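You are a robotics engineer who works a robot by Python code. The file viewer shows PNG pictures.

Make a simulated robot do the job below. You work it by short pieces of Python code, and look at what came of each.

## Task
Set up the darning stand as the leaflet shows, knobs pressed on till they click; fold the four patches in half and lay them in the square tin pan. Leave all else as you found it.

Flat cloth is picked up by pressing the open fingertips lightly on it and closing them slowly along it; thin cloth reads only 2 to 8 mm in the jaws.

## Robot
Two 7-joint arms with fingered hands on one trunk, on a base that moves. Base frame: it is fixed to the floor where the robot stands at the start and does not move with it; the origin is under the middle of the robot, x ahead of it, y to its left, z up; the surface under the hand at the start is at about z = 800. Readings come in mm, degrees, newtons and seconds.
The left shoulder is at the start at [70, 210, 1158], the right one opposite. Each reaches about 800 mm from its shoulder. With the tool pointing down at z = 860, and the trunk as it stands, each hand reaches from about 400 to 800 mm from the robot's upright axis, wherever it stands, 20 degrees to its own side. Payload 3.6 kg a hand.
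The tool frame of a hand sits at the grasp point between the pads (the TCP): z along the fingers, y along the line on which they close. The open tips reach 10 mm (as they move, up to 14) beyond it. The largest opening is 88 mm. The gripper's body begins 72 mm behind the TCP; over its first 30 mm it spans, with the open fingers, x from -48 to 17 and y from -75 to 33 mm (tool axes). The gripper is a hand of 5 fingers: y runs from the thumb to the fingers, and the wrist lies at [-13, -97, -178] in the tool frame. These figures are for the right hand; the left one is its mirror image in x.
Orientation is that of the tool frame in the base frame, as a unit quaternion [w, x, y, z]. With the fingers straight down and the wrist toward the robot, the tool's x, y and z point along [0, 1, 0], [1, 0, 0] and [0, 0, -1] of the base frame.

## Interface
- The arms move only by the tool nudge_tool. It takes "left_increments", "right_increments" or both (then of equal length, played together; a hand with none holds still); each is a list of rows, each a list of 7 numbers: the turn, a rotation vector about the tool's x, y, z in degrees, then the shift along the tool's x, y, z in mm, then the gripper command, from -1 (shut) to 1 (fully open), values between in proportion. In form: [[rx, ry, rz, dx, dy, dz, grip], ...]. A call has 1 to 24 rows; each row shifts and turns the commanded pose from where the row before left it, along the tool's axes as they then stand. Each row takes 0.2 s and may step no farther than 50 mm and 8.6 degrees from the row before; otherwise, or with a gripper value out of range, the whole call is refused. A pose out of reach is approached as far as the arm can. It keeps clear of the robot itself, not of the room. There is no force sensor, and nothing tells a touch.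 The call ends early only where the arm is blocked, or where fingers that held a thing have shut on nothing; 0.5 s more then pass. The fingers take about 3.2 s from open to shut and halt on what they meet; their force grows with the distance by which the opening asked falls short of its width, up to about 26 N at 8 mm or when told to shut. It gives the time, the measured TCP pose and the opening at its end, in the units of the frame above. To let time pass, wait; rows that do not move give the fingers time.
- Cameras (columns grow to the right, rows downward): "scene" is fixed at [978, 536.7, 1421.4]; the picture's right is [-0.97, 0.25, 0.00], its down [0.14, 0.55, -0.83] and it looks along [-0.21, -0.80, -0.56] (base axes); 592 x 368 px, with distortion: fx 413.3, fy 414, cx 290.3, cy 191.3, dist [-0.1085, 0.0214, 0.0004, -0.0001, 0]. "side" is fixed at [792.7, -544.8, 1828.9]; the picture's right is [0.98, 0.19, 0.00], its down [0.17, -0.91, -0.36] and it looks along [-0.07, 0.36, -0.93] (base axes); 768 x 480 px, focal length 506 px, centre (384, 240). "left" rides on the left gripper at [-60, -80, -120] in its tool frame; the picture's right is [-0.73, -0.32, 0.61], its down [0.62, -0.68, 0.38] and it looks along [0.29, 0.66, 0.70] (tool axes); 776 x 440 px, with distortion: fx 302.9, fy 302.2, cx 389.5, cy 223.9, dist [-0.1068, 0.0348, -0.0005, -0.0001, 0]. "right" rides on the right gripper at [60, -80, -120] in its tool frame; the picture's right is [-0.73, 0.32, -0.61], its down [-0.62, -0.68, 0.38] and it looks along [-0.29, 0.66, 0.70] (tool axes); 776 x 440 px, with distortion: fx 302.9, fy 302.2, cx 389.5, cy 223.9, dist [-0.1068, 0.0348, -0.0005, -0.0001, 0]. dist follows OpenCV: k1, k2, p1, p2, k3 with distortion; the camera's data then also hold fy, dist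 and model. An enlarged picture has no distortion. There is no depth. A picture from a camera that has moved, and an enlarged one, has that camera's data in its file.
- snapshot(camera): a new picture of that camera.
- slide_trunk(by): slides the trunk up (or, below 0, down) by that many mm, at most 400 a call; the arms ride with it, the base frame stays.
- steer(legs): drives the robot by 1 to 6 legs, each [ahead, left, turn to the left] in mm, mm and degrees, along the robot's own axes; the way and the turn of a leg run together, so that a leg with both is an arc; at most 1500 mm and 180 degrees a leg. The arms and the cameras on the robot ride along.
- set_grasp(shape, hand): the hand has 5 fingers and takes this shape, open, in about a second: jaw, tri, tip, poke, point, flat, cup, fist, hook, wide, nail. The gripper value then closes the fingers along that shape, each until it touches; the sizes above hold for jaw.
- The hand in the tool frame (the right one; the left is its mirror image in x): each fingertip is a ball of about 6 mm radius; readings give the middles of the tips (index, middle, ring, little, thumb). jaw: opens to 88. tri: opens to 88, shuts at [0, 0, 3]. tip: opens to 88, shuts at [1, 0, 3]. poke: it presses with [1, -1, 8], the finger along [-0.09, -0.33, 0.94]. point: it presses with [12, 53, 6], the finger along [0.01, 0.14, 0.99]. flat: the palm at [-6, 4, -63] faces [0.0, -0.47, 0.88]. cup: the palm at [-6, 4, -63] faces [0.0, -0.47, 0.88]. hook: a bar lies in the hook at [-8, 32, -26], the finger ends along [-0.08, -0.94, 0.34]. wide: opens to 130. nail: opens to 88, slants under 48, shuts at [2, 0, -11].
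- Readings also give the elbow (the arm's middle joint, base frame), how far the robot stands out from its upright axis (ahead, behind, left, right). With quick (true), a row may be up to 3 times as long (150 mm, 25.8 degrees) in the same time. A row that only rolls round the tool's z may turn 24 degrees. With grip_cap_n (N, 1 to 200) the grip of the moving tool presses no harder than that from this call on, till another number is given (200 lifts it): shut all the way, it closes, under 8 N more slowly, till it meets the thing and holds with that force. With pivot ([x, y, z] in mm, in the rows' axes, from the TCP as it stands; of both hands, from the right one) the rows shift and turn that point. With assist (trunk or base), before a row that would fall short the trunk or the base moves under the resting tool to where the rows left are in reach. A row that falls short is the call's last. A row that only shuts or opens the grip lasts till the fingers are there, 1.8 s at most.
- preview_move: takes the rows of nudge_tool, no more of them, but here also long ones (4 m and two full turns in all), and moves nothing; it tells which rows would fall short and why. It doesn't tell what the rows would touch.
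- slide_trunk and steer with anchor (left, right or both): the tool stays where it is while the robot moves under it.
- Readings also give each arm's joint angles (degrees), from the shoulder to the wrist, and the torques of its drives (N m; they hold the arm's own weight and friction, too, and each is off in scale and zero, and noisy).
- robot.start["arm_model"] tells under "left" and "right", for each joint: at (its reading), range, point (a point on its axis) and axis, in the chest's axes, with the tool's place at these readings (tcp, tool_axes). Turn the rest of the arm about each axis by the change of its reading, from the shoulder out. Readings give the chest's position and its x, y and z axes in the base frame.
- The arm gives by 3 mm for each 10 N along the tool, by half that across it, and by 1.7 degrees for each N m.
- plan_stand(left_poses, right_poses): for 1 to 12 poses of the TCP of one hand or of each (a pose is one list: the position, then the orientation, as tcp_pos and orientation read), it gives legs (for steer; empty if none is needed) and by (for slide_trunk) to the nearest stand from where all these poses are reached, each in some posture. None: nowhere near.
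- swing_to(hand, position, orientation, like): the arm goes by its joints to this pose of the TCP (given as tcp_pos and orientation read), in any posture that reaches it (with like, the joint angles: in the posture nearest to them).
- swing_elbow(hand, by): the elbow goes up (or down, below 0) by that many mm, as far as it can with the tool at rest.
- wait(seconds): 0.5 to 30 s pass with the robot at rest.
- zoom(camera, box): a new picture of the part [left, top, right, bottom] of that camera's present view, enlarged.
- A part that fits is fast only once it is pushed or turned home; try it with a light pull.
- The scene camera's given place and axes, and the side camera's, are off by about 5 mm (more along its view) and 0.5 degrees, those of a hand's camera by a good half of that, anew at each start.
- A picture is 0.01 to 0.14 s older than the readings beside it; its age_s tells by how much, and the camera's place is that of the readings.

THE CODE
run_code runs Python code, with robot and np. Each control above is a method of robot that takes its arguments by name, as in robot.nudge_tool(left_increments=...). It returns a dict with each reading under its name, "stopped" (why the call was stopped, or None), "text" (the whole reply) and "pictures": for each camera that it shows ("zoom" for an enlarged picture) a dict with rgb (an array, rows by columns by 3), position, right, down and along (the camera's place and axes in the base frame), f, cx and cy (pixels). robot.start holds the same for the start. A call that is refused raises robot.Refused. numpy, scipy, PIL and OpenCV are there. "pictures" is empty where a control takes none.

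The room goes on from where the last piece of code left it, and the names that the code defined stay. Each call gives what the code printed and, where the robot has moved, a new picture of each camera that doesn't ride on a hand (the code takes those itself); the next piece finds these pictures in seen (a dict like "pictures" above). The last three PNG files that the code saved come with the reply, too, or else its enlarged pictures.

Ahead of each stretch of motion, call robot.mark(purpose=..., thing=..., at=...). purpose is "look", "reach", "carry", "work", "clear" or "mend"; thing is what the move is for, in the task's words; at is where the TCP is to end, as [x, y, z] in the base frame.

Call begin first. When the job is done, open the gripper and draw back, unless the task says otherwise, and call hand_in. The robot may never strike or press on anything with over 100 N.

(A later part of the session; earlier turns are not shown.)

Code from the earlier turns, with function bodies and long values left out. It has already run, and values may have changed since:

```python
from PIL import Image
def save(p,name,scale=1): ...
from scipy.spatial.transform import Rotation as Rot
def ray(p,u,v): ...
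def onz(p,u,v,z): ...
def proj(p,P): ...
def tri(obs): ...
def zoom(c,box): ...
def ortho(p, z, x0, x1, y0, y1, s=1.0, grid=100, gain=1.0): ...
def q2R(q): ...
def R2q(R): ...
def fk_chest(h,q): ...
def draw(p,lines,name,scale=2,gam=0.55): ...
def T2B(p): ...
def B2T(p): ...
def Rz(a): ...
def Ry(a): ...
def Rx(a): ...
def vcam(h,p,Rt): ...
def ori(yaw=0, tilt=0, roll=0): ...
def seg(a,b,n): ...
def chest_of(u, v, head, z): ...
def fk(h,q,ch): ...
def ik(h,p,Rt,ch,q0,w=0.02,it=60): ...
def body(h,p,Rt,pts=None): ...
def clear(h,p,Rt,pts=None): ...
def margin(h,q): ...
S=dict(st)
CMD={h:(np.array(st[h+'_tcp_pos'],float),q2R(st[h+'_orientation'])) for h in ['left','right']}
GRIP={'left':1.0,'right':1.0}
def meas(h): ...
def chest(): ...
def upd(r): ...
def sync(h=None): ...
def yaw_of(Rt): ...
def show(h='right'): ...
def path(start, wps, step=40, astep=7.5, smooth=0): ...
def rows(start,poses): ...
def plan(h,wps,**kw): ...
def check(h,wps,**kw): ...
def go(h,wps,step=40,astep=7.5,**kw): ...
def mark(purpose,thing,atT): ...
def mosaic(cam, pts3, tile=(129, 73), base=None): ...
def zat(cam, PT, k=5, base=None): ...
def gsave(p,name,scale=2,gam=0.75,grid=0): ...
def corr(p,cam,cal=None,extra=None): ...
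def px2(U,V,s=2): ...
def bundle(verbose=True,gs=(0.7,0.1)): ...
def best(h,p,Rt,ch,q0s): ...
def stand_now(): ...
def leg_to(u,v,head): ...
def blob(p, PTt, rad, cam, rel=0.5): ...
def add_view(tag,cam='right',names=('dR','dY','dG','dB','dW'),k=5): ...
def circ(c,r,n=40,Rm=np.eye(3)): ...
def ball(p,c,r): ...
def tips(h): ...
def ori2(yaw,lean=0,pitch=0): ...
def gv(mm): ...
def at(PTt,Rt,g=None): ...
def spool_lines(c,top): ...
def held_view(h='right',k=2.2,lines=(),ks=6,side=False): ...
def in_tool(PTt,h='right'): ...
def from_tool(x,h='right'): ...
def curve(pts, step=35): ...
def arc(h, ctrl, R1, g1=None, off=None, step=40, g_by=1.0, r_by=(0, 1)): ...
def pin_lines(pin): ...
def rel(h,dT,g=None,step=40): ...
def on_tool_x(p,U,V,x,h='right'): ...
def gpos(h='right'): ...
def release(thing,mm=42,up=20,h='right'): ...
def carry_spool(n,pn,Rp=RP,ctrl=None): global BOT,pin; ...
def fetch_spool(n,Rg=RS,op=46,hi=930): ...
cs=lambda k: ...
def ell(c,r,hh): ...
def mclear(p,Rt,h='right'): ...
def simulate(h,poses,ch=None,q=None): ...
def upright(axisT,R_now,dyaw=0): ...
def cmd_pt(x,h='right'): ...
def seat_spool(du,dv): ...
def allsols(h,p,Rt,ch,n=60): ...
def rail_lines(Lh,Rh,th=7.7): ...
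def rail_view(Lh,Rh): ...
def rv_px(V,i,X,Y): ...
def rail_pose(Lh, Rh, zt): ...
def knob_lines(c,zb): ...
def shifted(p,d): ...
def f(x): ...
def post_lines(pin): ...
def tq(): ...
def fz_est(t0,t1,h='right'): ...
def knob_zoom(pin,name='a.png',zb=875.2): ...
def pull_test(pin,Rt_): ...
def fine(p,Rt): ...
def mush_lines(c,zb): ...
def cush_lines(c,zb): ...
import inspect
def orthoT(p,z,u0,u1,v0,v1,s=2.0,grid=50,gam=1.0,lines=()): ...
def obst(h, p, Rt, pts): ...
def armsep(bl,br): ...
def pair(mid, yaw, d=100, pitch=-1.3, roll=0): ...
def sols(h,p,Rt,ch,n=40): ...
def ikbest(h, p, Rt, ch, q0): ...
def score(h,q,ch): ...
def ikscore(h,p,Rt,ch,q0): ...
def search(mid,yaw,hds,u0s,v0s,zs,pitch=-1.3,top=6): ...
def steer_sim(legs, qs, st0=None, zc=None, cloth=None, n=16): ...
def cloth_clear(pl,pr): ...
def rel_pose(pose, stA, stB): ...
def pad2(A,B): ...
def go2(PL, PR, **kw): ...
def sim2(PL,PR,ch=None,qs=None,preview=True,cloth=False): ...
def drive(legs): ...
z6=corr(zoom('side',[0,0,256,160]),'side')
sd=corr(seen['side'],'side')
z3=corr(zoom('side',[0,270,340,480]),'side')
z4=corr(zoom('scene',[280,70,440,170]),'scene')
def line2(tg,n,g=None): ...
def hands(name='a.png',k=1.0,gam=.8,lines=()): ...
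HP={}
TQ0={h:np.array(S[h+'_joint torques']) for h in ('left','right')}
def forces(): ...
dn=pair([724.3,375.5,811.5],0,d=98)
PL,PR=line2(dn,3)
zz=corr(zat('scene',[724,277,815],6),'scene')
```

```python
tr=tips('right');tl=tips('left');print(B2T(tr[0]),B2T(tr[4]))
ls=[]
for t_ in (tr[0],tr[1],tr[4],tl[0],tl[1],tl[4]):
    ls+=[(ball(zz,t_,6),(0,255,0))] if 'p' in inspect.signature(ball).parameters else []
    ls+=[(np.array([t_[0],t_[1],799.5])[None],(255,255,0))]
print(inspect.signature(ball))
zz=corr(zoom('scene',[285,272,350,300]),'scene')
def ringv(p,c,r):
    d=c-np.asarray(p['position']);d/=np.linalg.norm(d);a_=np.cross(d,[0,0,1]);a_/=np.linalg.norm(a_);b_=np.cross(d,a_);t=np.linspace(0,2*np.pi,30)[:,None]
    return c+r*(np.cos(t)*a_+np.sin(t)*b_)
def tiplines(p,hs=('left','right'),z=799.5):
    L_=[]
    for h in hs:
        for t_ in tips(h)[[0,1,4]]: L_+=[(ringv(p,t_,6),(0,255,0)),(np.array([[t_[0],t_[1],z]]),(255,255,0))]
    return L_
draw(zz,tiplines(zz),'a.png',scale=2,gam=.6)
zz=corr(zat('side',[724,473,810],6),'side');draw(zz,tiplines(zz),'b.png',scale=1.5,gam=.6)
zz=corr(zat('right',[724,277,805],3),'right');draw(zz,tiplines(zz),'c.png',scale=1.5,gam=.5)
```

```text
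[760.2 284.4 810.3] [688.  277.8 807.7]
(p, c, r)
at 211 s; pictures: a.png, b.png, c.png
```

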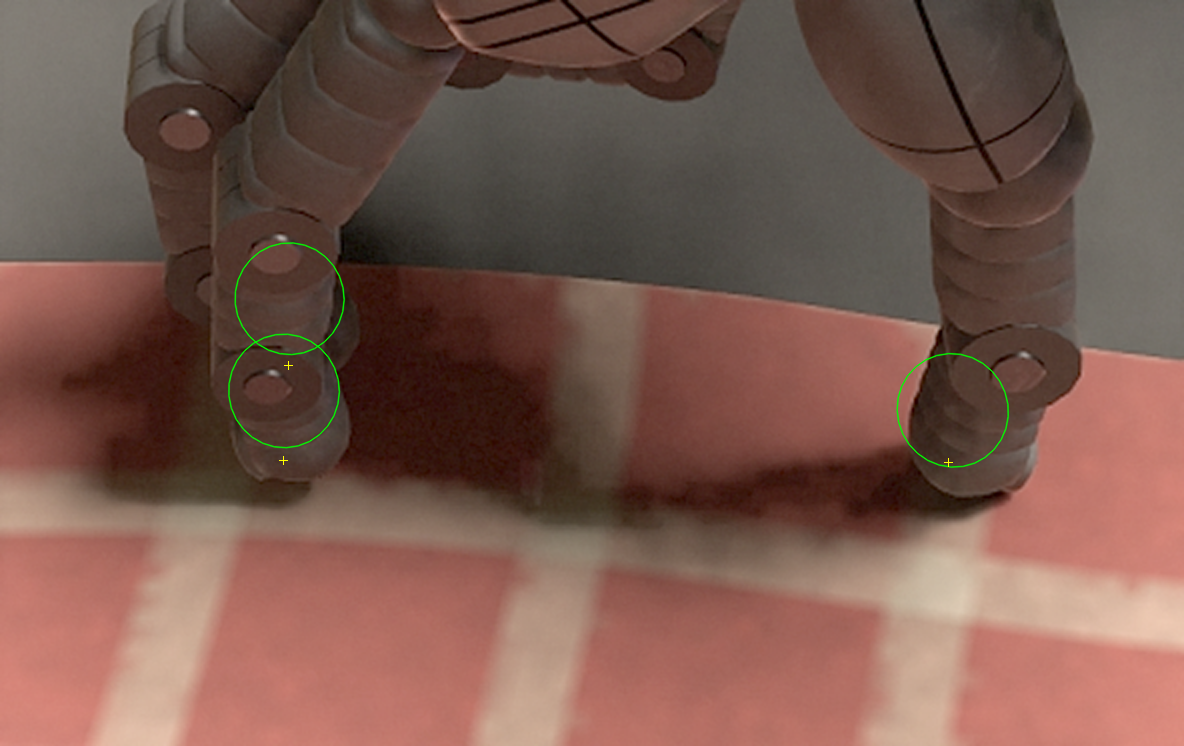

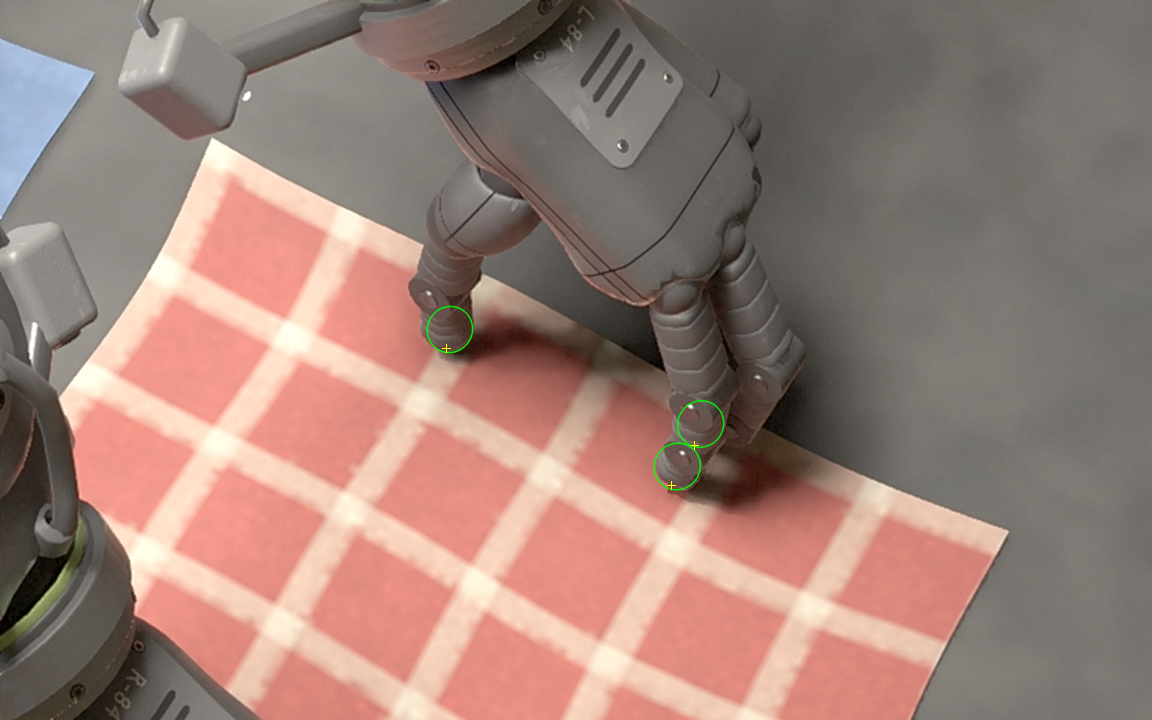

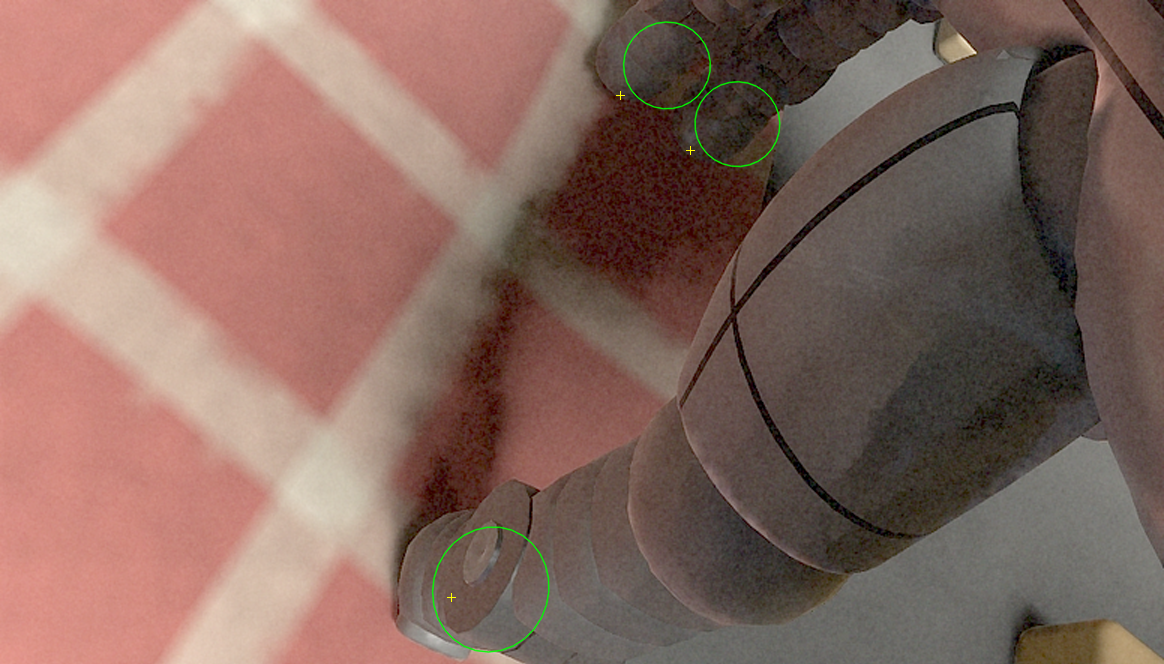

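```python
dn=pair([724.3,375.5,809.3],0,d=98,pitch=0)
PL,PR=line2(dn,2);go2(PL,PR);print(forces())
print(S['left_fingertips'],S['right_fingertips'])
zz=corr(zoom('scene',[285,272,350,300]),'scene');draw(zz,tiplines(zz),'a.png',scale=1.5,gam=.6)
```

```text
left t 212.0 tcpT [723.6 472.4 810.4] err [-0.7 -1.1  1.1] rot [ 0.  -0.   0.1] gap 61.6 q [  75.   30. -122.   88.   25.  -48.  103.] elbT [ 520.4  680.1 1181. ]
right t 212.0 tcpT [724.4 277.9 810.4] err [0.1 0.4 1.1] rot [-0.1 -0.3 -0.1] gap 60.5 q [  76.   15. -125.   80.   30.  -48.  104.] elbT [ 520.7   68.3 1179. ]
{'left': [3.7, -2.2, -1.0], 'right': [1.2, 0.2, 1.2]}
[[-7.4, 35.9, 4.2], [6.8, 35.3, 3.1], [21.0, -6.1, -47.2], [30.7, -6.2, -51.9], [0.2, -37.0, 3.3]] [[6.9, 35.7, 2.4], [-6.9, 36.2, 2.7], [-20.6, -6.0, -46.9], [-30.1, -7.4, -51.8], [0.2, -36.6, 3.2]]
at 212 s; pictures: scene, side, a.png
```

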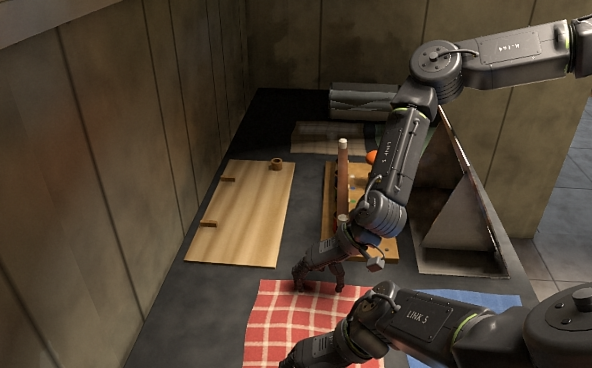

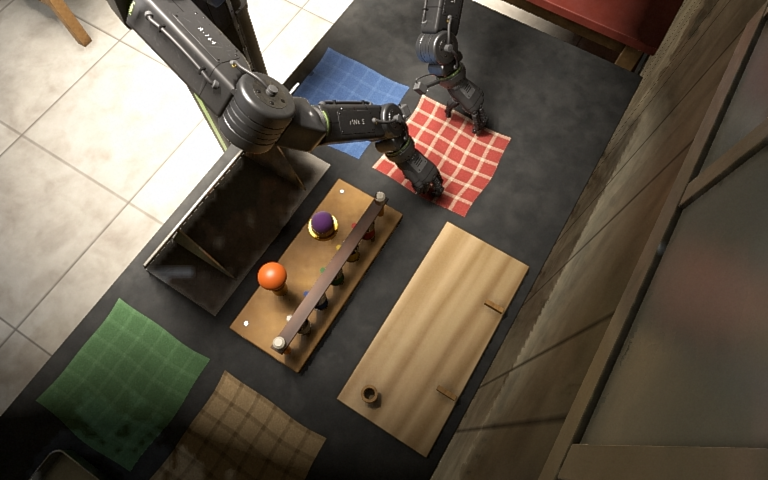

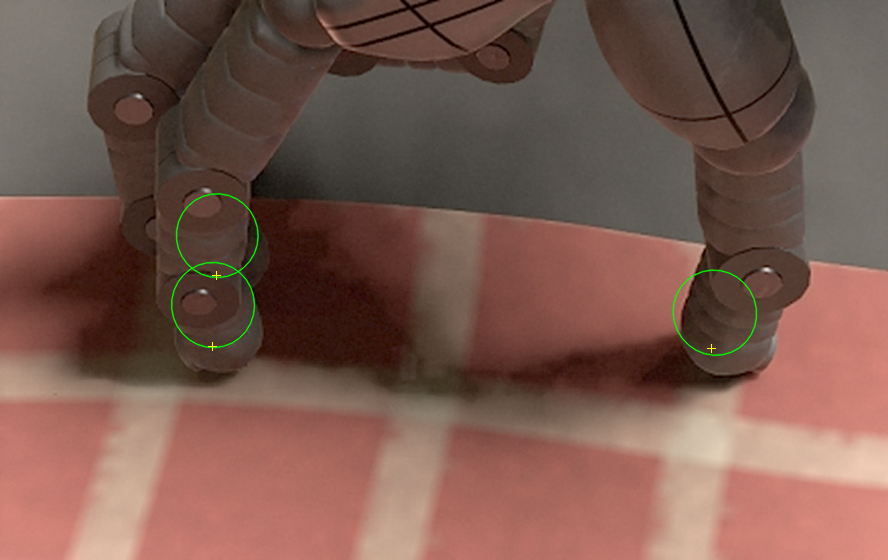

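```python
mark('work','red patch',[724.3,277.5,808.6])
dn=pair([724.3,375.5,808.6],0,d=98,pitch=0)
gs=[56,51,46,41,36,31]
go2([(*dn['left'],gv(g_)) for g_ in gs],[(*dn['right'],gv(g_)) for g_ in gs],grip_cap_n=200);print(forces())
print(S['left_fingertips'],S['right_fingertips'])
hands('a.png',k=1.6)
zz=corr(zat('side',[724,375,820],3.5),'side');draw(zz,[],'b.png',scale=1.5,gam=.9)
zz=corr(zoom('scene',[240,260,390,368]),'scene');draw(zz,[],'c.png',scale=2,gam=.7)
```

```text
STOPPED: stopped in row 6 (left hand): the held thing left the tool; the commanded pose is now the measured one
t: 217.5
left_tcp_pos: [843.3, 184.8, 810.2]
left_orientation: [-0.001, 0.823, 0.569, 0.0]
left_finger_gap: 33.1
left_shape: tri
left_fingertips: [[-7.5, 24.2, 2.9], [7.1, 21.4, 2.8], [21.0, -6.1, -47.2], [30.7, -6.2, -51.9], [-0.7, -22.6, 1.7]]
left_joint angles: [74.7, 30.3, -122.3, 88.0, 25.1, -48.0, 103.1]
left_joint torques: [10.83, 2.47, 6.71, 0.19, -0.24, -0.1, -0.24]
left_elbow: [728.0, 451.0, 1181.0]
right_tcp_pos: [775.7, 2.2, 810.7]
right_orientation: [0.001, 0.824, 0.567, 0.0]
right_finger_gap: 33.8
right_shape: tri
right_fingertips: [[8.6, 24.4, 2.9], [-7.2, 21.0, 2.8], [-20.7, -5.4, -46.7], [-30.1, -7.4, -51.8], [0.3, -23.9, 3.4]]
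right_joint angles: [75.9, 15.4, -124.8, 79.8, 31.0, -48.0, 103.6]
right_joint torques: [11.06, -0.06, 4.23, 0.32, -0.11, 0.0, 0.04]
right_elbow: [511.0, -122.0, 1179.0]
left joints allow a turn about the tool's z of: [120.0, -100.0]
right joints allow a turn about the tool's z of: [80.0, -100.0]
trunk travel left (down, up): [-805.0, 135.0]
robot x, y, heading: [289.5, 266.9, -23.3]
stands out: [610.0, 270.0, 420.0, 340.0]
chest position: [289.6, 265.5, 1268.7]
chest axes: [[0.9193, -0.3934, -0.0027], [0.3934, 0.9193, -0.0003], [0.0026, -0.0008, 1.0]]
stopped in row 6 (left hand): the held thing left the tool; the commanded pose is now the measured one
left t 217.5 tcpT [722.7 472.2 810.2] err [-1.6 -1.3  1.6] rot [0.1 0.1 0.1] gap 33.1 q [  75.   30. -122.   88.   25.  -48.  103.] elbT [ 520.4  680.1 1181. ]
right t 217.5 tcpT [724.4 277.5 810.7] err [0.1 0.  2.1] rot [-0.1 -0.1 -0.1] gap 33.8 q [  76.   15. -125.   80.   31.  -48.  104.] elbT [ 521.    67.4 1179. ]
{'left': [0.8, -1.6, -0.1], 'right': [3.0, 1.5, -0.2]}
[[-7.5, 24.2, 2.9], [7.1, 21.4, 2.8], [21.0, -6.1, -47.2], [30.7, -6.2, -51.9], [-0.7, -22.6, 1.7]] [[8.6, 24.4, 2.9], [-7.2, 21.0, 2.8], [-20.7, -5.4, -46.7], [-30.1, -7.4, -51.8], [0.3, -23.9, 3.4]]
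at 219 s; pictures: scene, side, a.png, b.png, c.png
```

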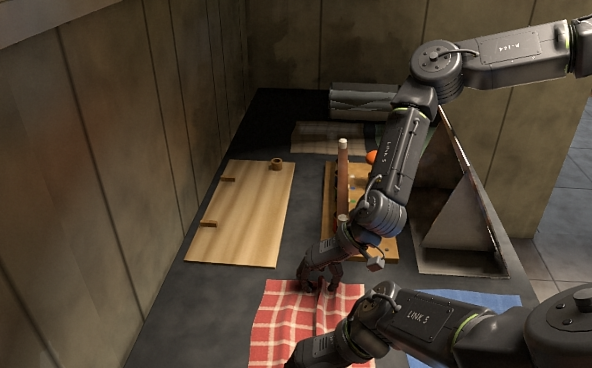

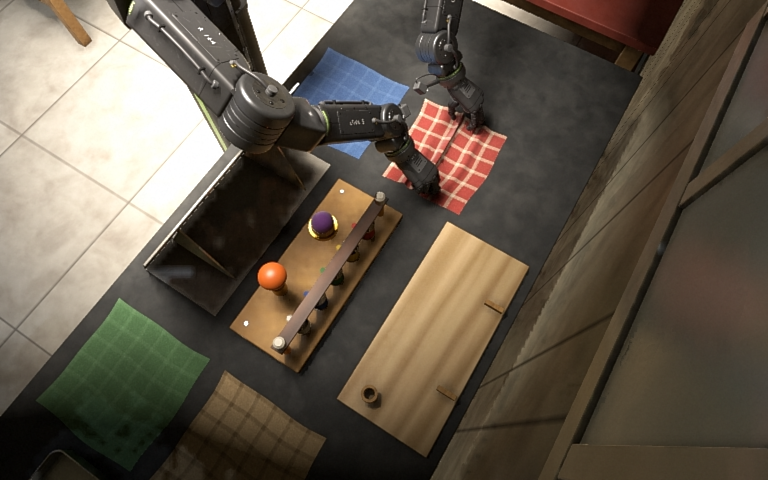

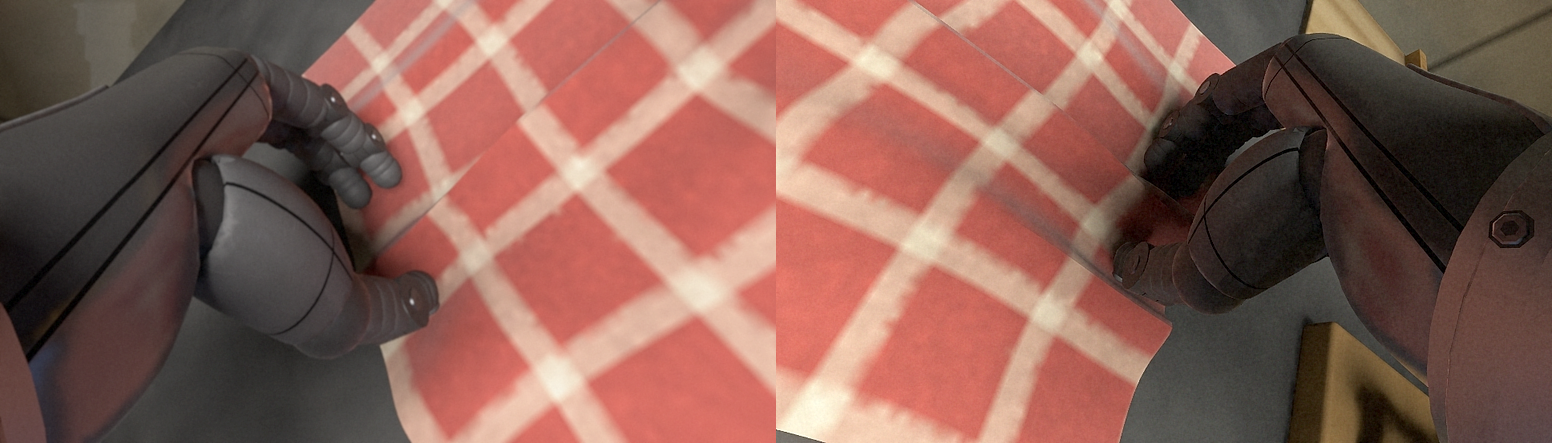

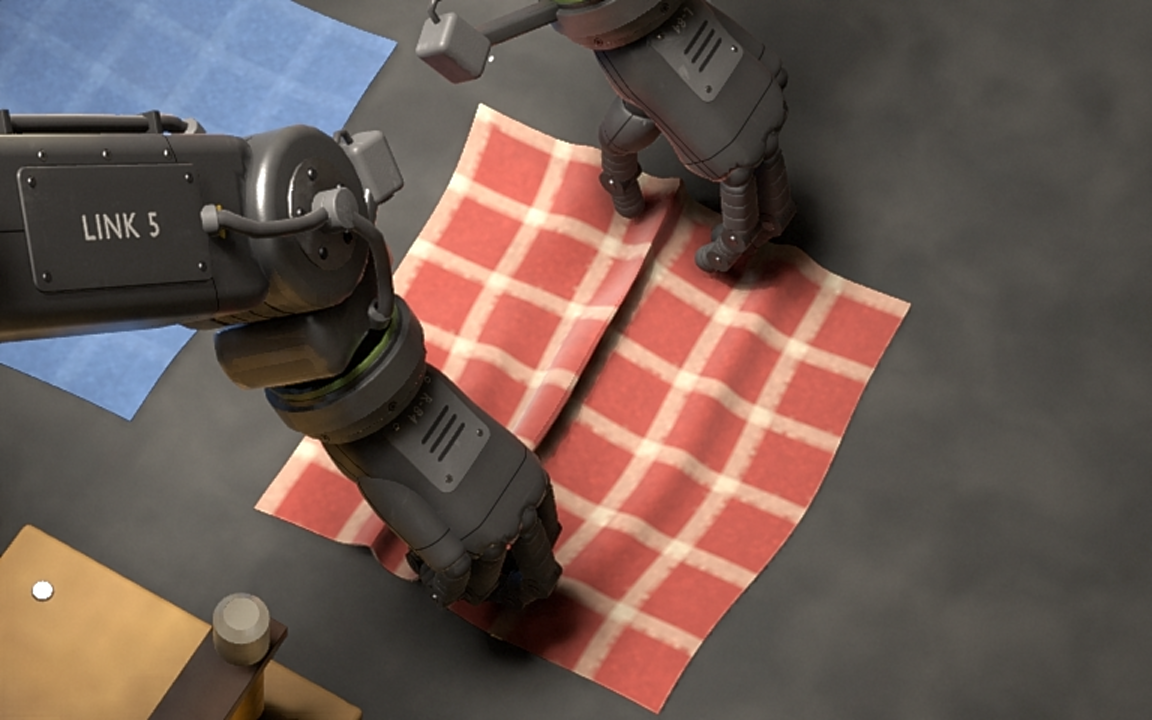

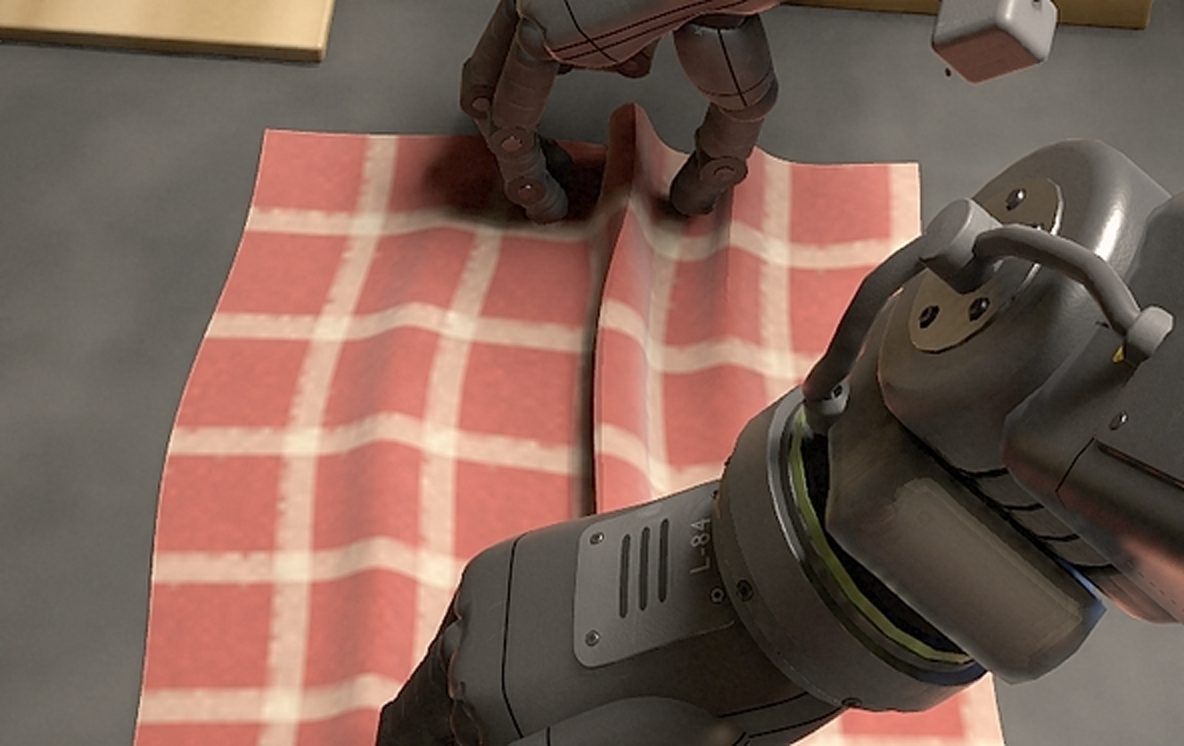

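```python
sync()
def pinch_rows(h,g0,dz,n):
    p0,Ra=CMD[h];out=[]
    for i in range(1,n+1):
        out.append((p0+np.array([0,0,-dz*min(1,.6+.4*i/n)]),Ra,gv(g0*(1-i/n))))
    out.append((out[-1][0],Ra,-1));return out
go2(pinch_rows('left',33,1.5,8),pinch_rows('right',33,1.5,8));print(forces())
print(S['left_fingertips'],S['right_fingertips'])
hands('a.png',k=1.6)
zz=corr(zat('side',[724,375,820],3.5),'side');draw(zz,[],'b.png',scale=1.5,gam=.9)
zz=corr(zoom('scene',[240,260,390,368]),'scene');draw(zz,[],'c.png',scale=2,gam=.7)
```

```text
STOPPED: stopped in row 9 (left hand): the held thing left the tool; the commanded pose is now the measured one
t: 222.8
left_tcp_pos: [844.9, 185.1, 810.3]
left_orientation: [-0.001, 0.823, 0.569, -0.001]
left_finger_gap: 0.0
left_shape: tri
left_fingertips: [[-8.3, 2.4, 2.4], [8.4, -8.3, -0.2], [20.6, -6.2, -48.8], [31.3, -6.8, -53.4], [-0.4, 9.3, -0.7]]
left_joint angles: [74.8, 30.4, -122.3, 87.9, 25.3, -47.8, 102.9]
left_joint torques: [11.26, 2.52, 7.18, 0.17, -0.1, -0.08, -0.25]
left_elbow: [728.0, 452.0, 1181.0]
right_tcp_pos: [776.1, 1.6, 810.6]
right_orientation: [0.001, 0.824, 0.567, 0.0]
right_finger_gap: 2.2
right_shape: tri
right_fingertips: [[7.7, 5.7, 2.9], [-9.6, 6.4, 2.3], [-20.9, -4.0, -54.9], [-30.8, -4.6, -58.9], [1.2, 0.8, -0.3]]
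right_joint angles: [75.9, 15.5, -124.7, 79.9, 30.8, -48.0, 103.6]
right_joint torques: [12.56, 0.12, 4.58, -0.06, -0.21, -0.14, 0.02]
right_elbow: [510.0, -122.0, 1179.0]
left joints allow a turn about the tool's z of: [120.0, -100.0]
right joints allow a turn about the tool's z of: [80.0, -100.0]
trunk travel left (down, up): [-805.0, 135.0]
robot x, y, heading: [289.5, 266.9, -23.3]
stands out: [600.0, 270.0, 420.0, 350.0]
chest position: [290.3, 265.1, 1268.6]
chest axes: [[0.9193, -0.3935, -0.0033], [0.3935, 0.9193, -0.0002], [0.0031, -0.0012, 1.0]]
stopped in row 9 (left hand): the held thing left the tool; the commanded pose is now the measured one
left t 222.8 tcpT [724.1 473.1 810.3] err [1.4 0.8 1.6] rot [-0.1  0.1  0. ] gap 0.0 q [  75.   30. -122.   88.   25.  -48.  103.] elbT [ 520.   681.1 1181. ]
right t 222.8 tcpT [725.  277.1 810.6] err [ 0.6 -0.4  1.4] rot [0. 0. 0.] gap 2.2 q [  76.   16. -125.   80.   31.  -48.  104.] elbT [ 520.1   67.1 1179. ]
{'left': [0.9, -1.6, -1.3], 'right': [2.8, 2.2, -2.8]}
[[-8.3, 2.4, 2.4], [8.4, -8.3, -0.2], [20.6, -6.2, -48.8], [31.3, -6.8, -53.4], [-0.4, 9.3, -0.7]] [[7.7, 5.7, 2.9], [-9.6, 6.4, 2.3], [-20.9, -4.0, -54.9], [-30.8, -4.6, -58.9], [1.2, 0.8, -0.3]]
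at 228 s; pictures: scene, side, a.png, b.png, c.png
```

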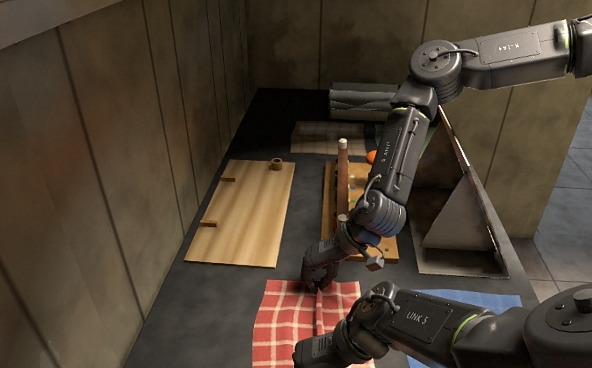

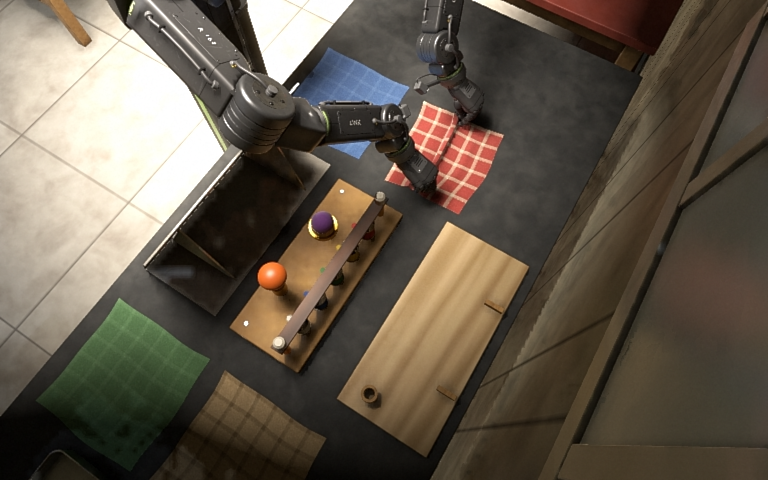

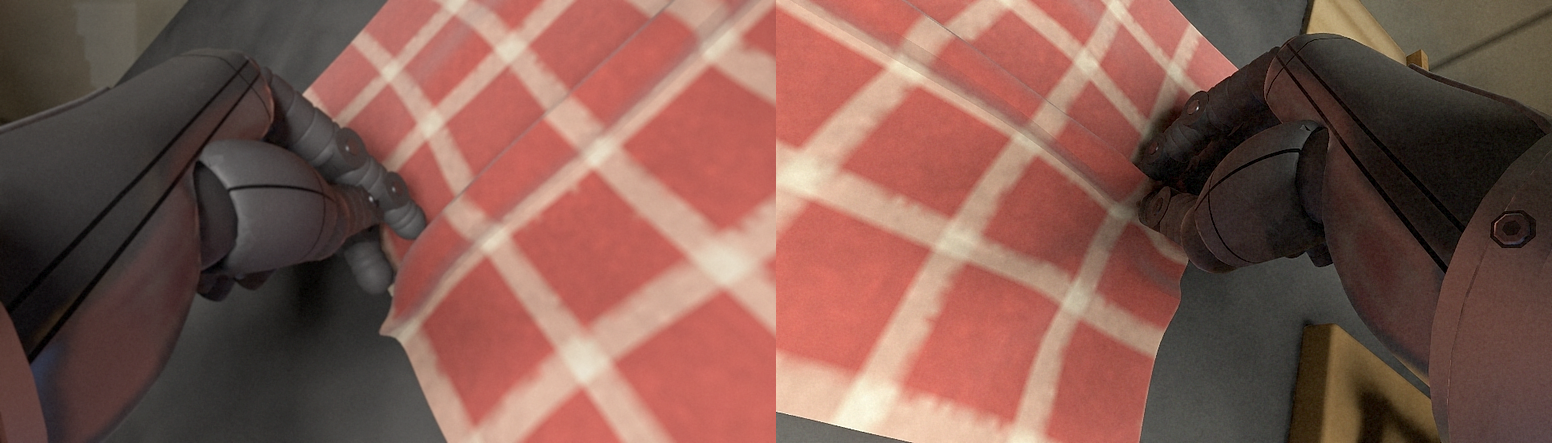

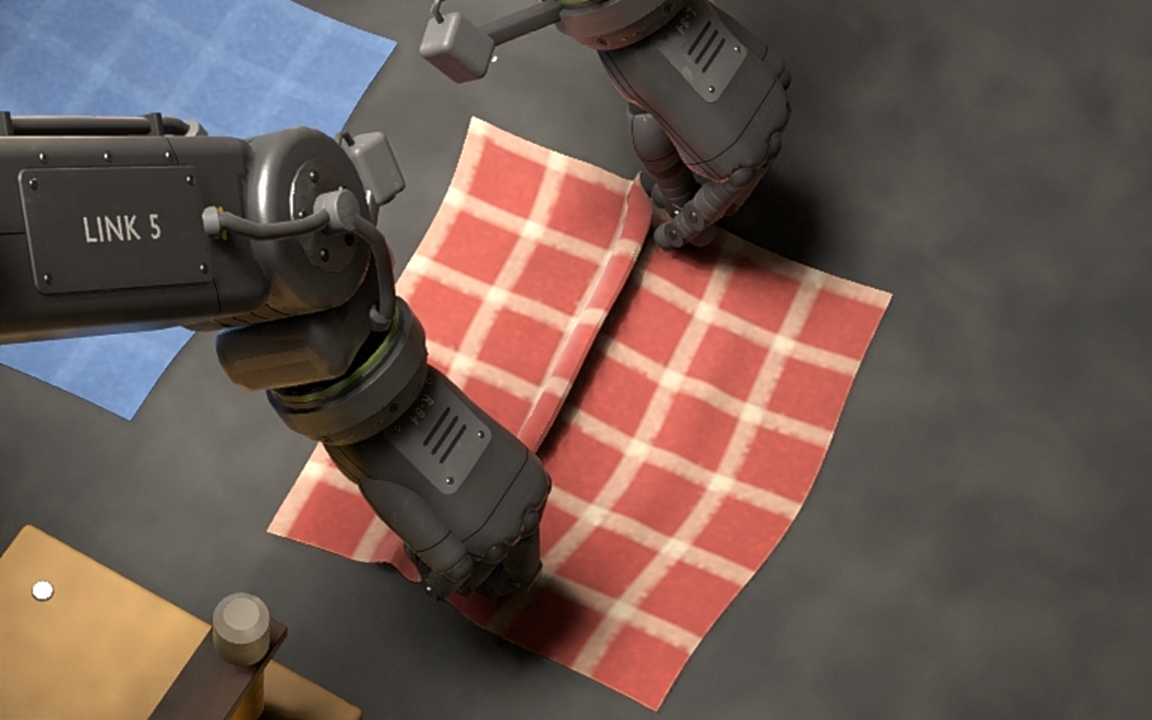

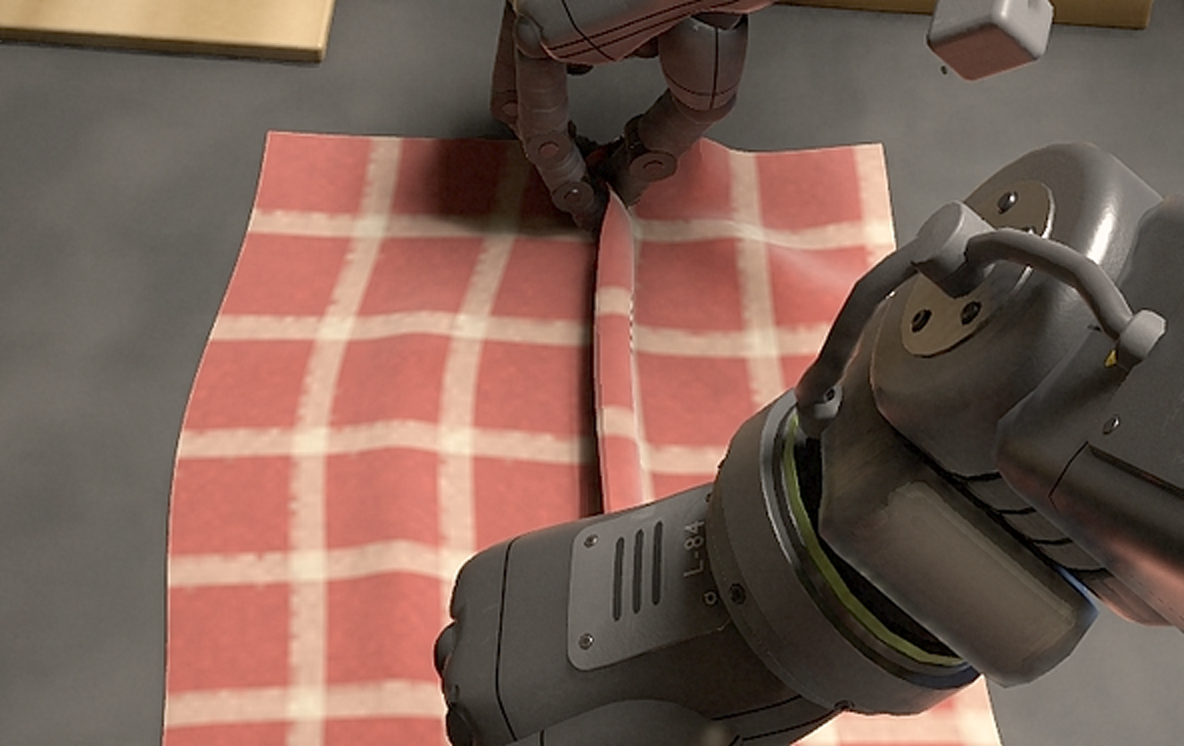

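```python
sync();GRIP['left']=GRIP['right']=-1
mark('mend','red patch',[725,277,810])
pL,RL=CMD['left'];pR,RR=CMD['right']
PL=[(pL+[0,0,z_],RL,gv(g_)) for g_,z_ in [(5,.3),(10,.6),(15,1),(20,2),(24,5),(26,12),(26,20),(26,26),(26,28),(26,28.2),(26,28.4)]]
PR=[(pR+[0,0,-z_],RR,gv(g_)) for g_,z_ in zip(np.linspace(5,52,11),np.linspace(1,1.6,11))]
go2(PL,PR,grip_cap_n=8)
print(S['left_fingertips'],S['right_fingertips'])
def look_red():
    hands('a.png',k=1)
    zz=corr(zat('side',[724,375,820],3.5),'side');draw(zz,[],'b.png',scale=1.5,gam=.9)
    z_=corr(zoom('scene',[240,260,390,368]),'scene');draw(z_,[],'c.png',scale=2,gam=.7);return zz,z_
zz,z_=look_red()
```

```text
left t 233.4 tcpT [724.1 473.1 838.7] err [0. 0. 0.] rot [0. 0. 0.] gap 25.6 q [  78.   33. -121.   93.   28.  -50.  101.] elbT [ 520.6  690.9 1198. ]
right t 233.4 tcpT [725.1 277.8 810. ] err [0.2 0.7 1. ] rot [ 0.1 -0.1  0. ] gap 39.2 q [  76.   15. -125.   80.   31.  -48.  104.] elbT [ 520.7   68.3 1178. ]
[[-7.8, 19.0, 3.2], [6.7, 19.4, 3.6], [21.4, -6.6, -46.1], [30.7, -7.2, -52.4], [0.6, -20.0, 2.4]] [[6.4, 26.1, 2.6], [-8.3, 22.5, 2.2], [-20.8, -5.7, -52.2], [-30.7, -6.1, -56.8], [0.3, -25.9, 1.6]]
at 233 s; pictures: scene, side, a.png, b.png, c.png
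```

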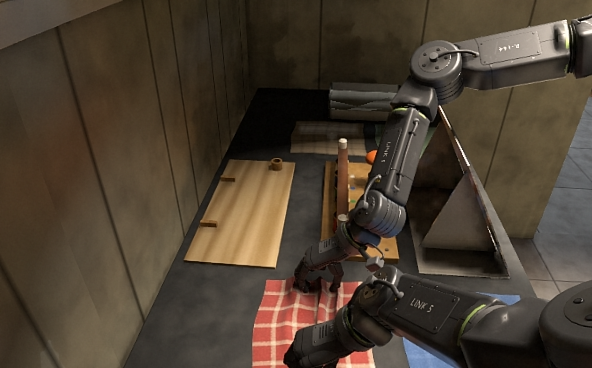

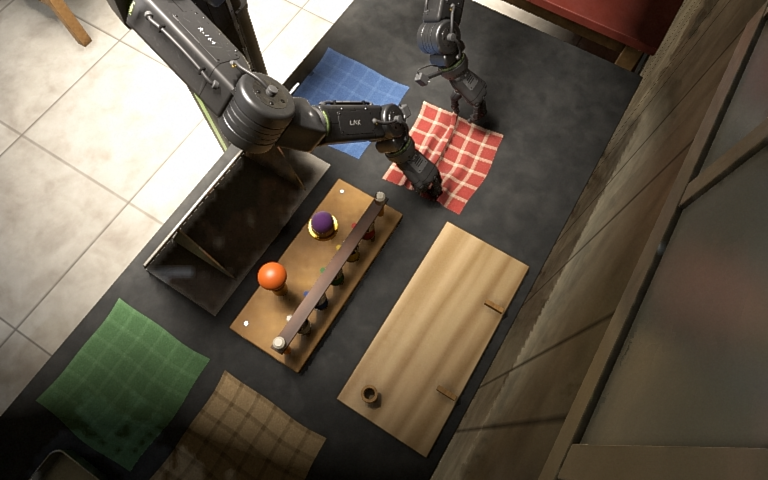

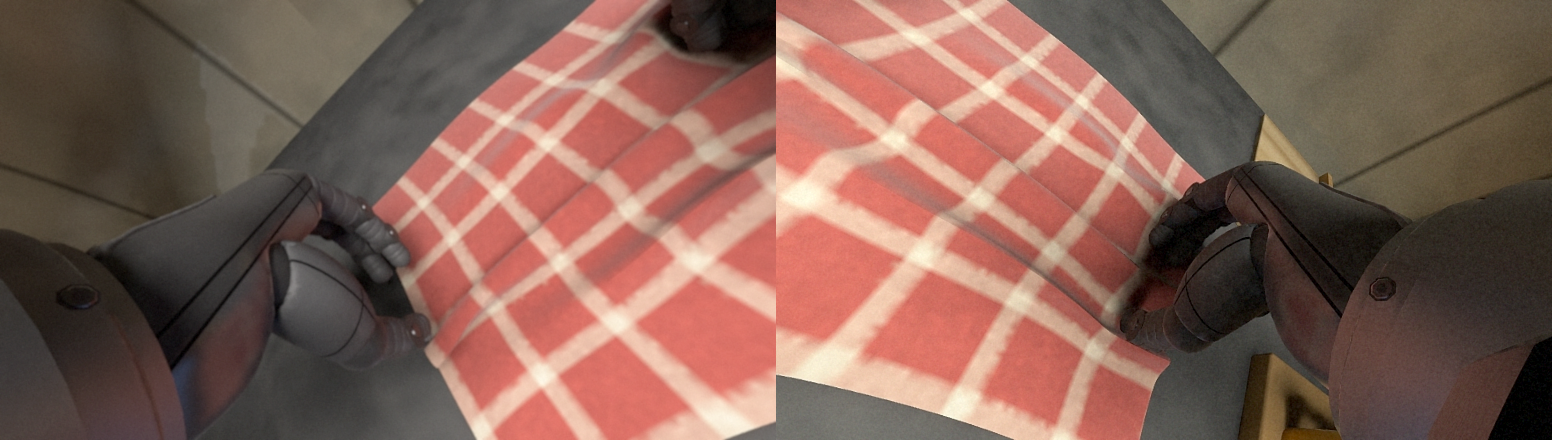

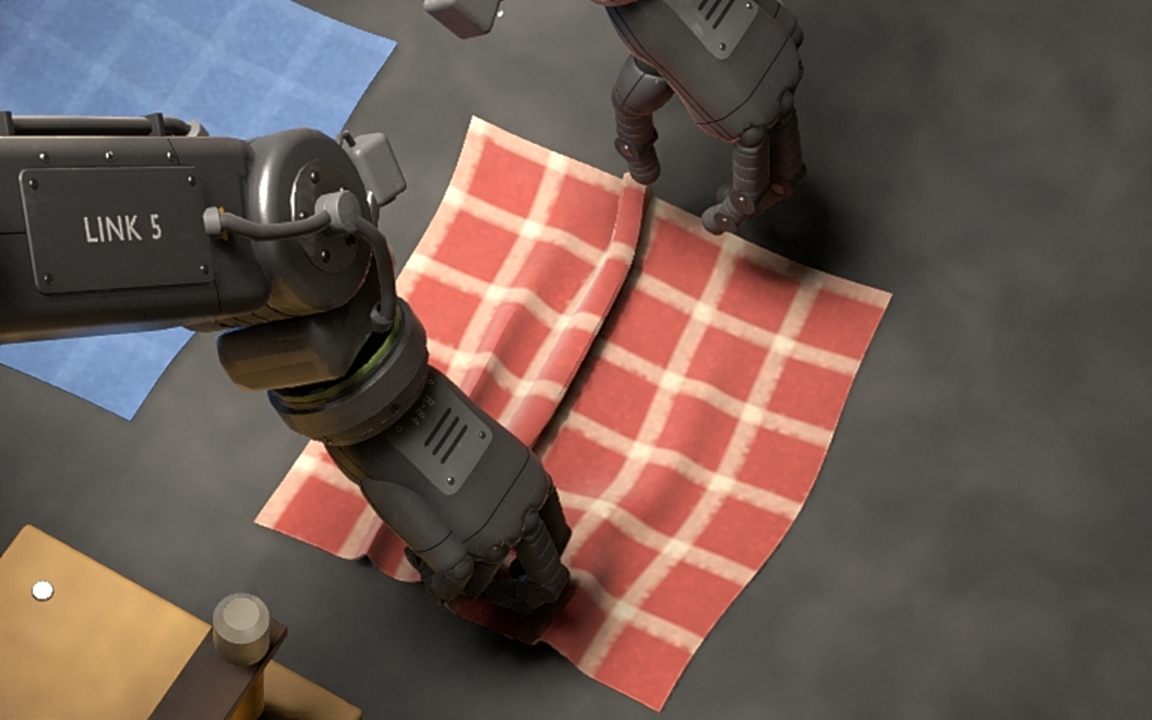

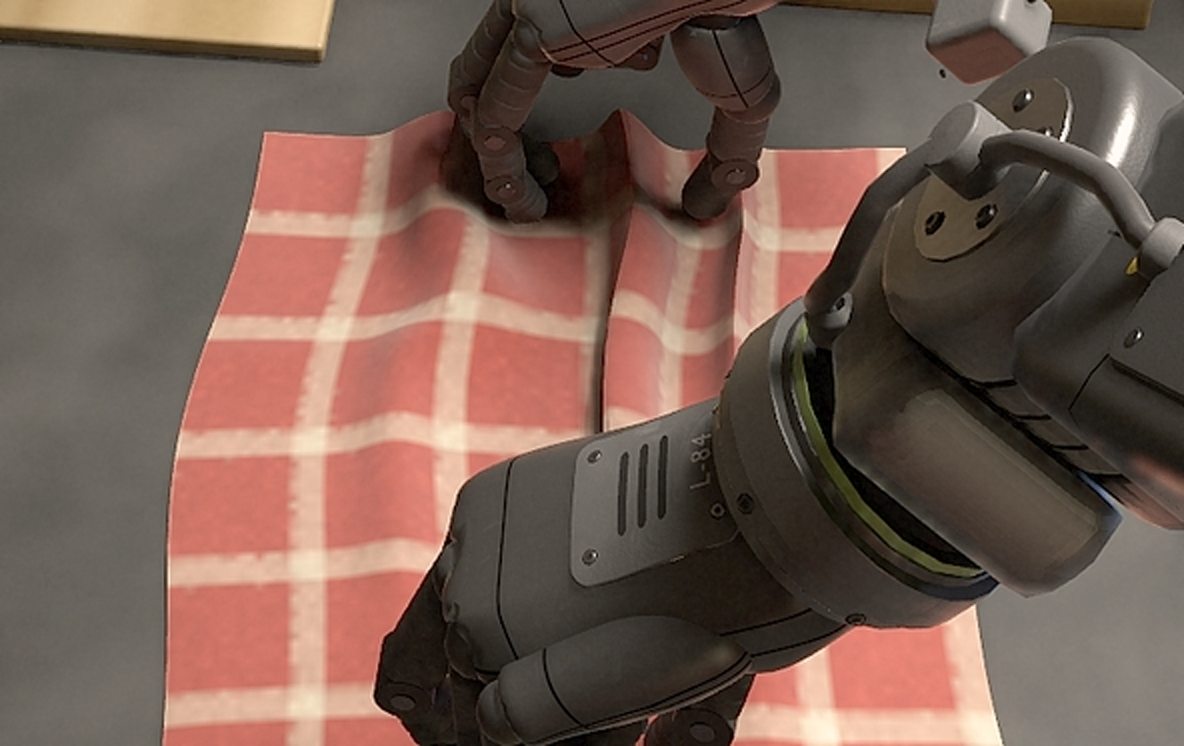

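```python
pl_=corr(robot.snapshot(camera='left')['pictures']['left'],'left');pr_=corr(robot.snapshot(camera='right')['pictures']['right'],'right')
ims=[orthoT(p_,800,580,865,235,520,s=2.4,grid=20,gam=.8) for p_ in (zz,z_,pl_,pr_)]
Image.fromarray(np.vstack([np.hstack(ims[:2]),np.hstack(ims[2:])])).save('a.png')
ze=zoom('right',[150,230,420,440]);draw(ze,[],'b.png',scale=1.5,gam=.8)
```

```text
at 233 s; pictures: a.png, b.png
```

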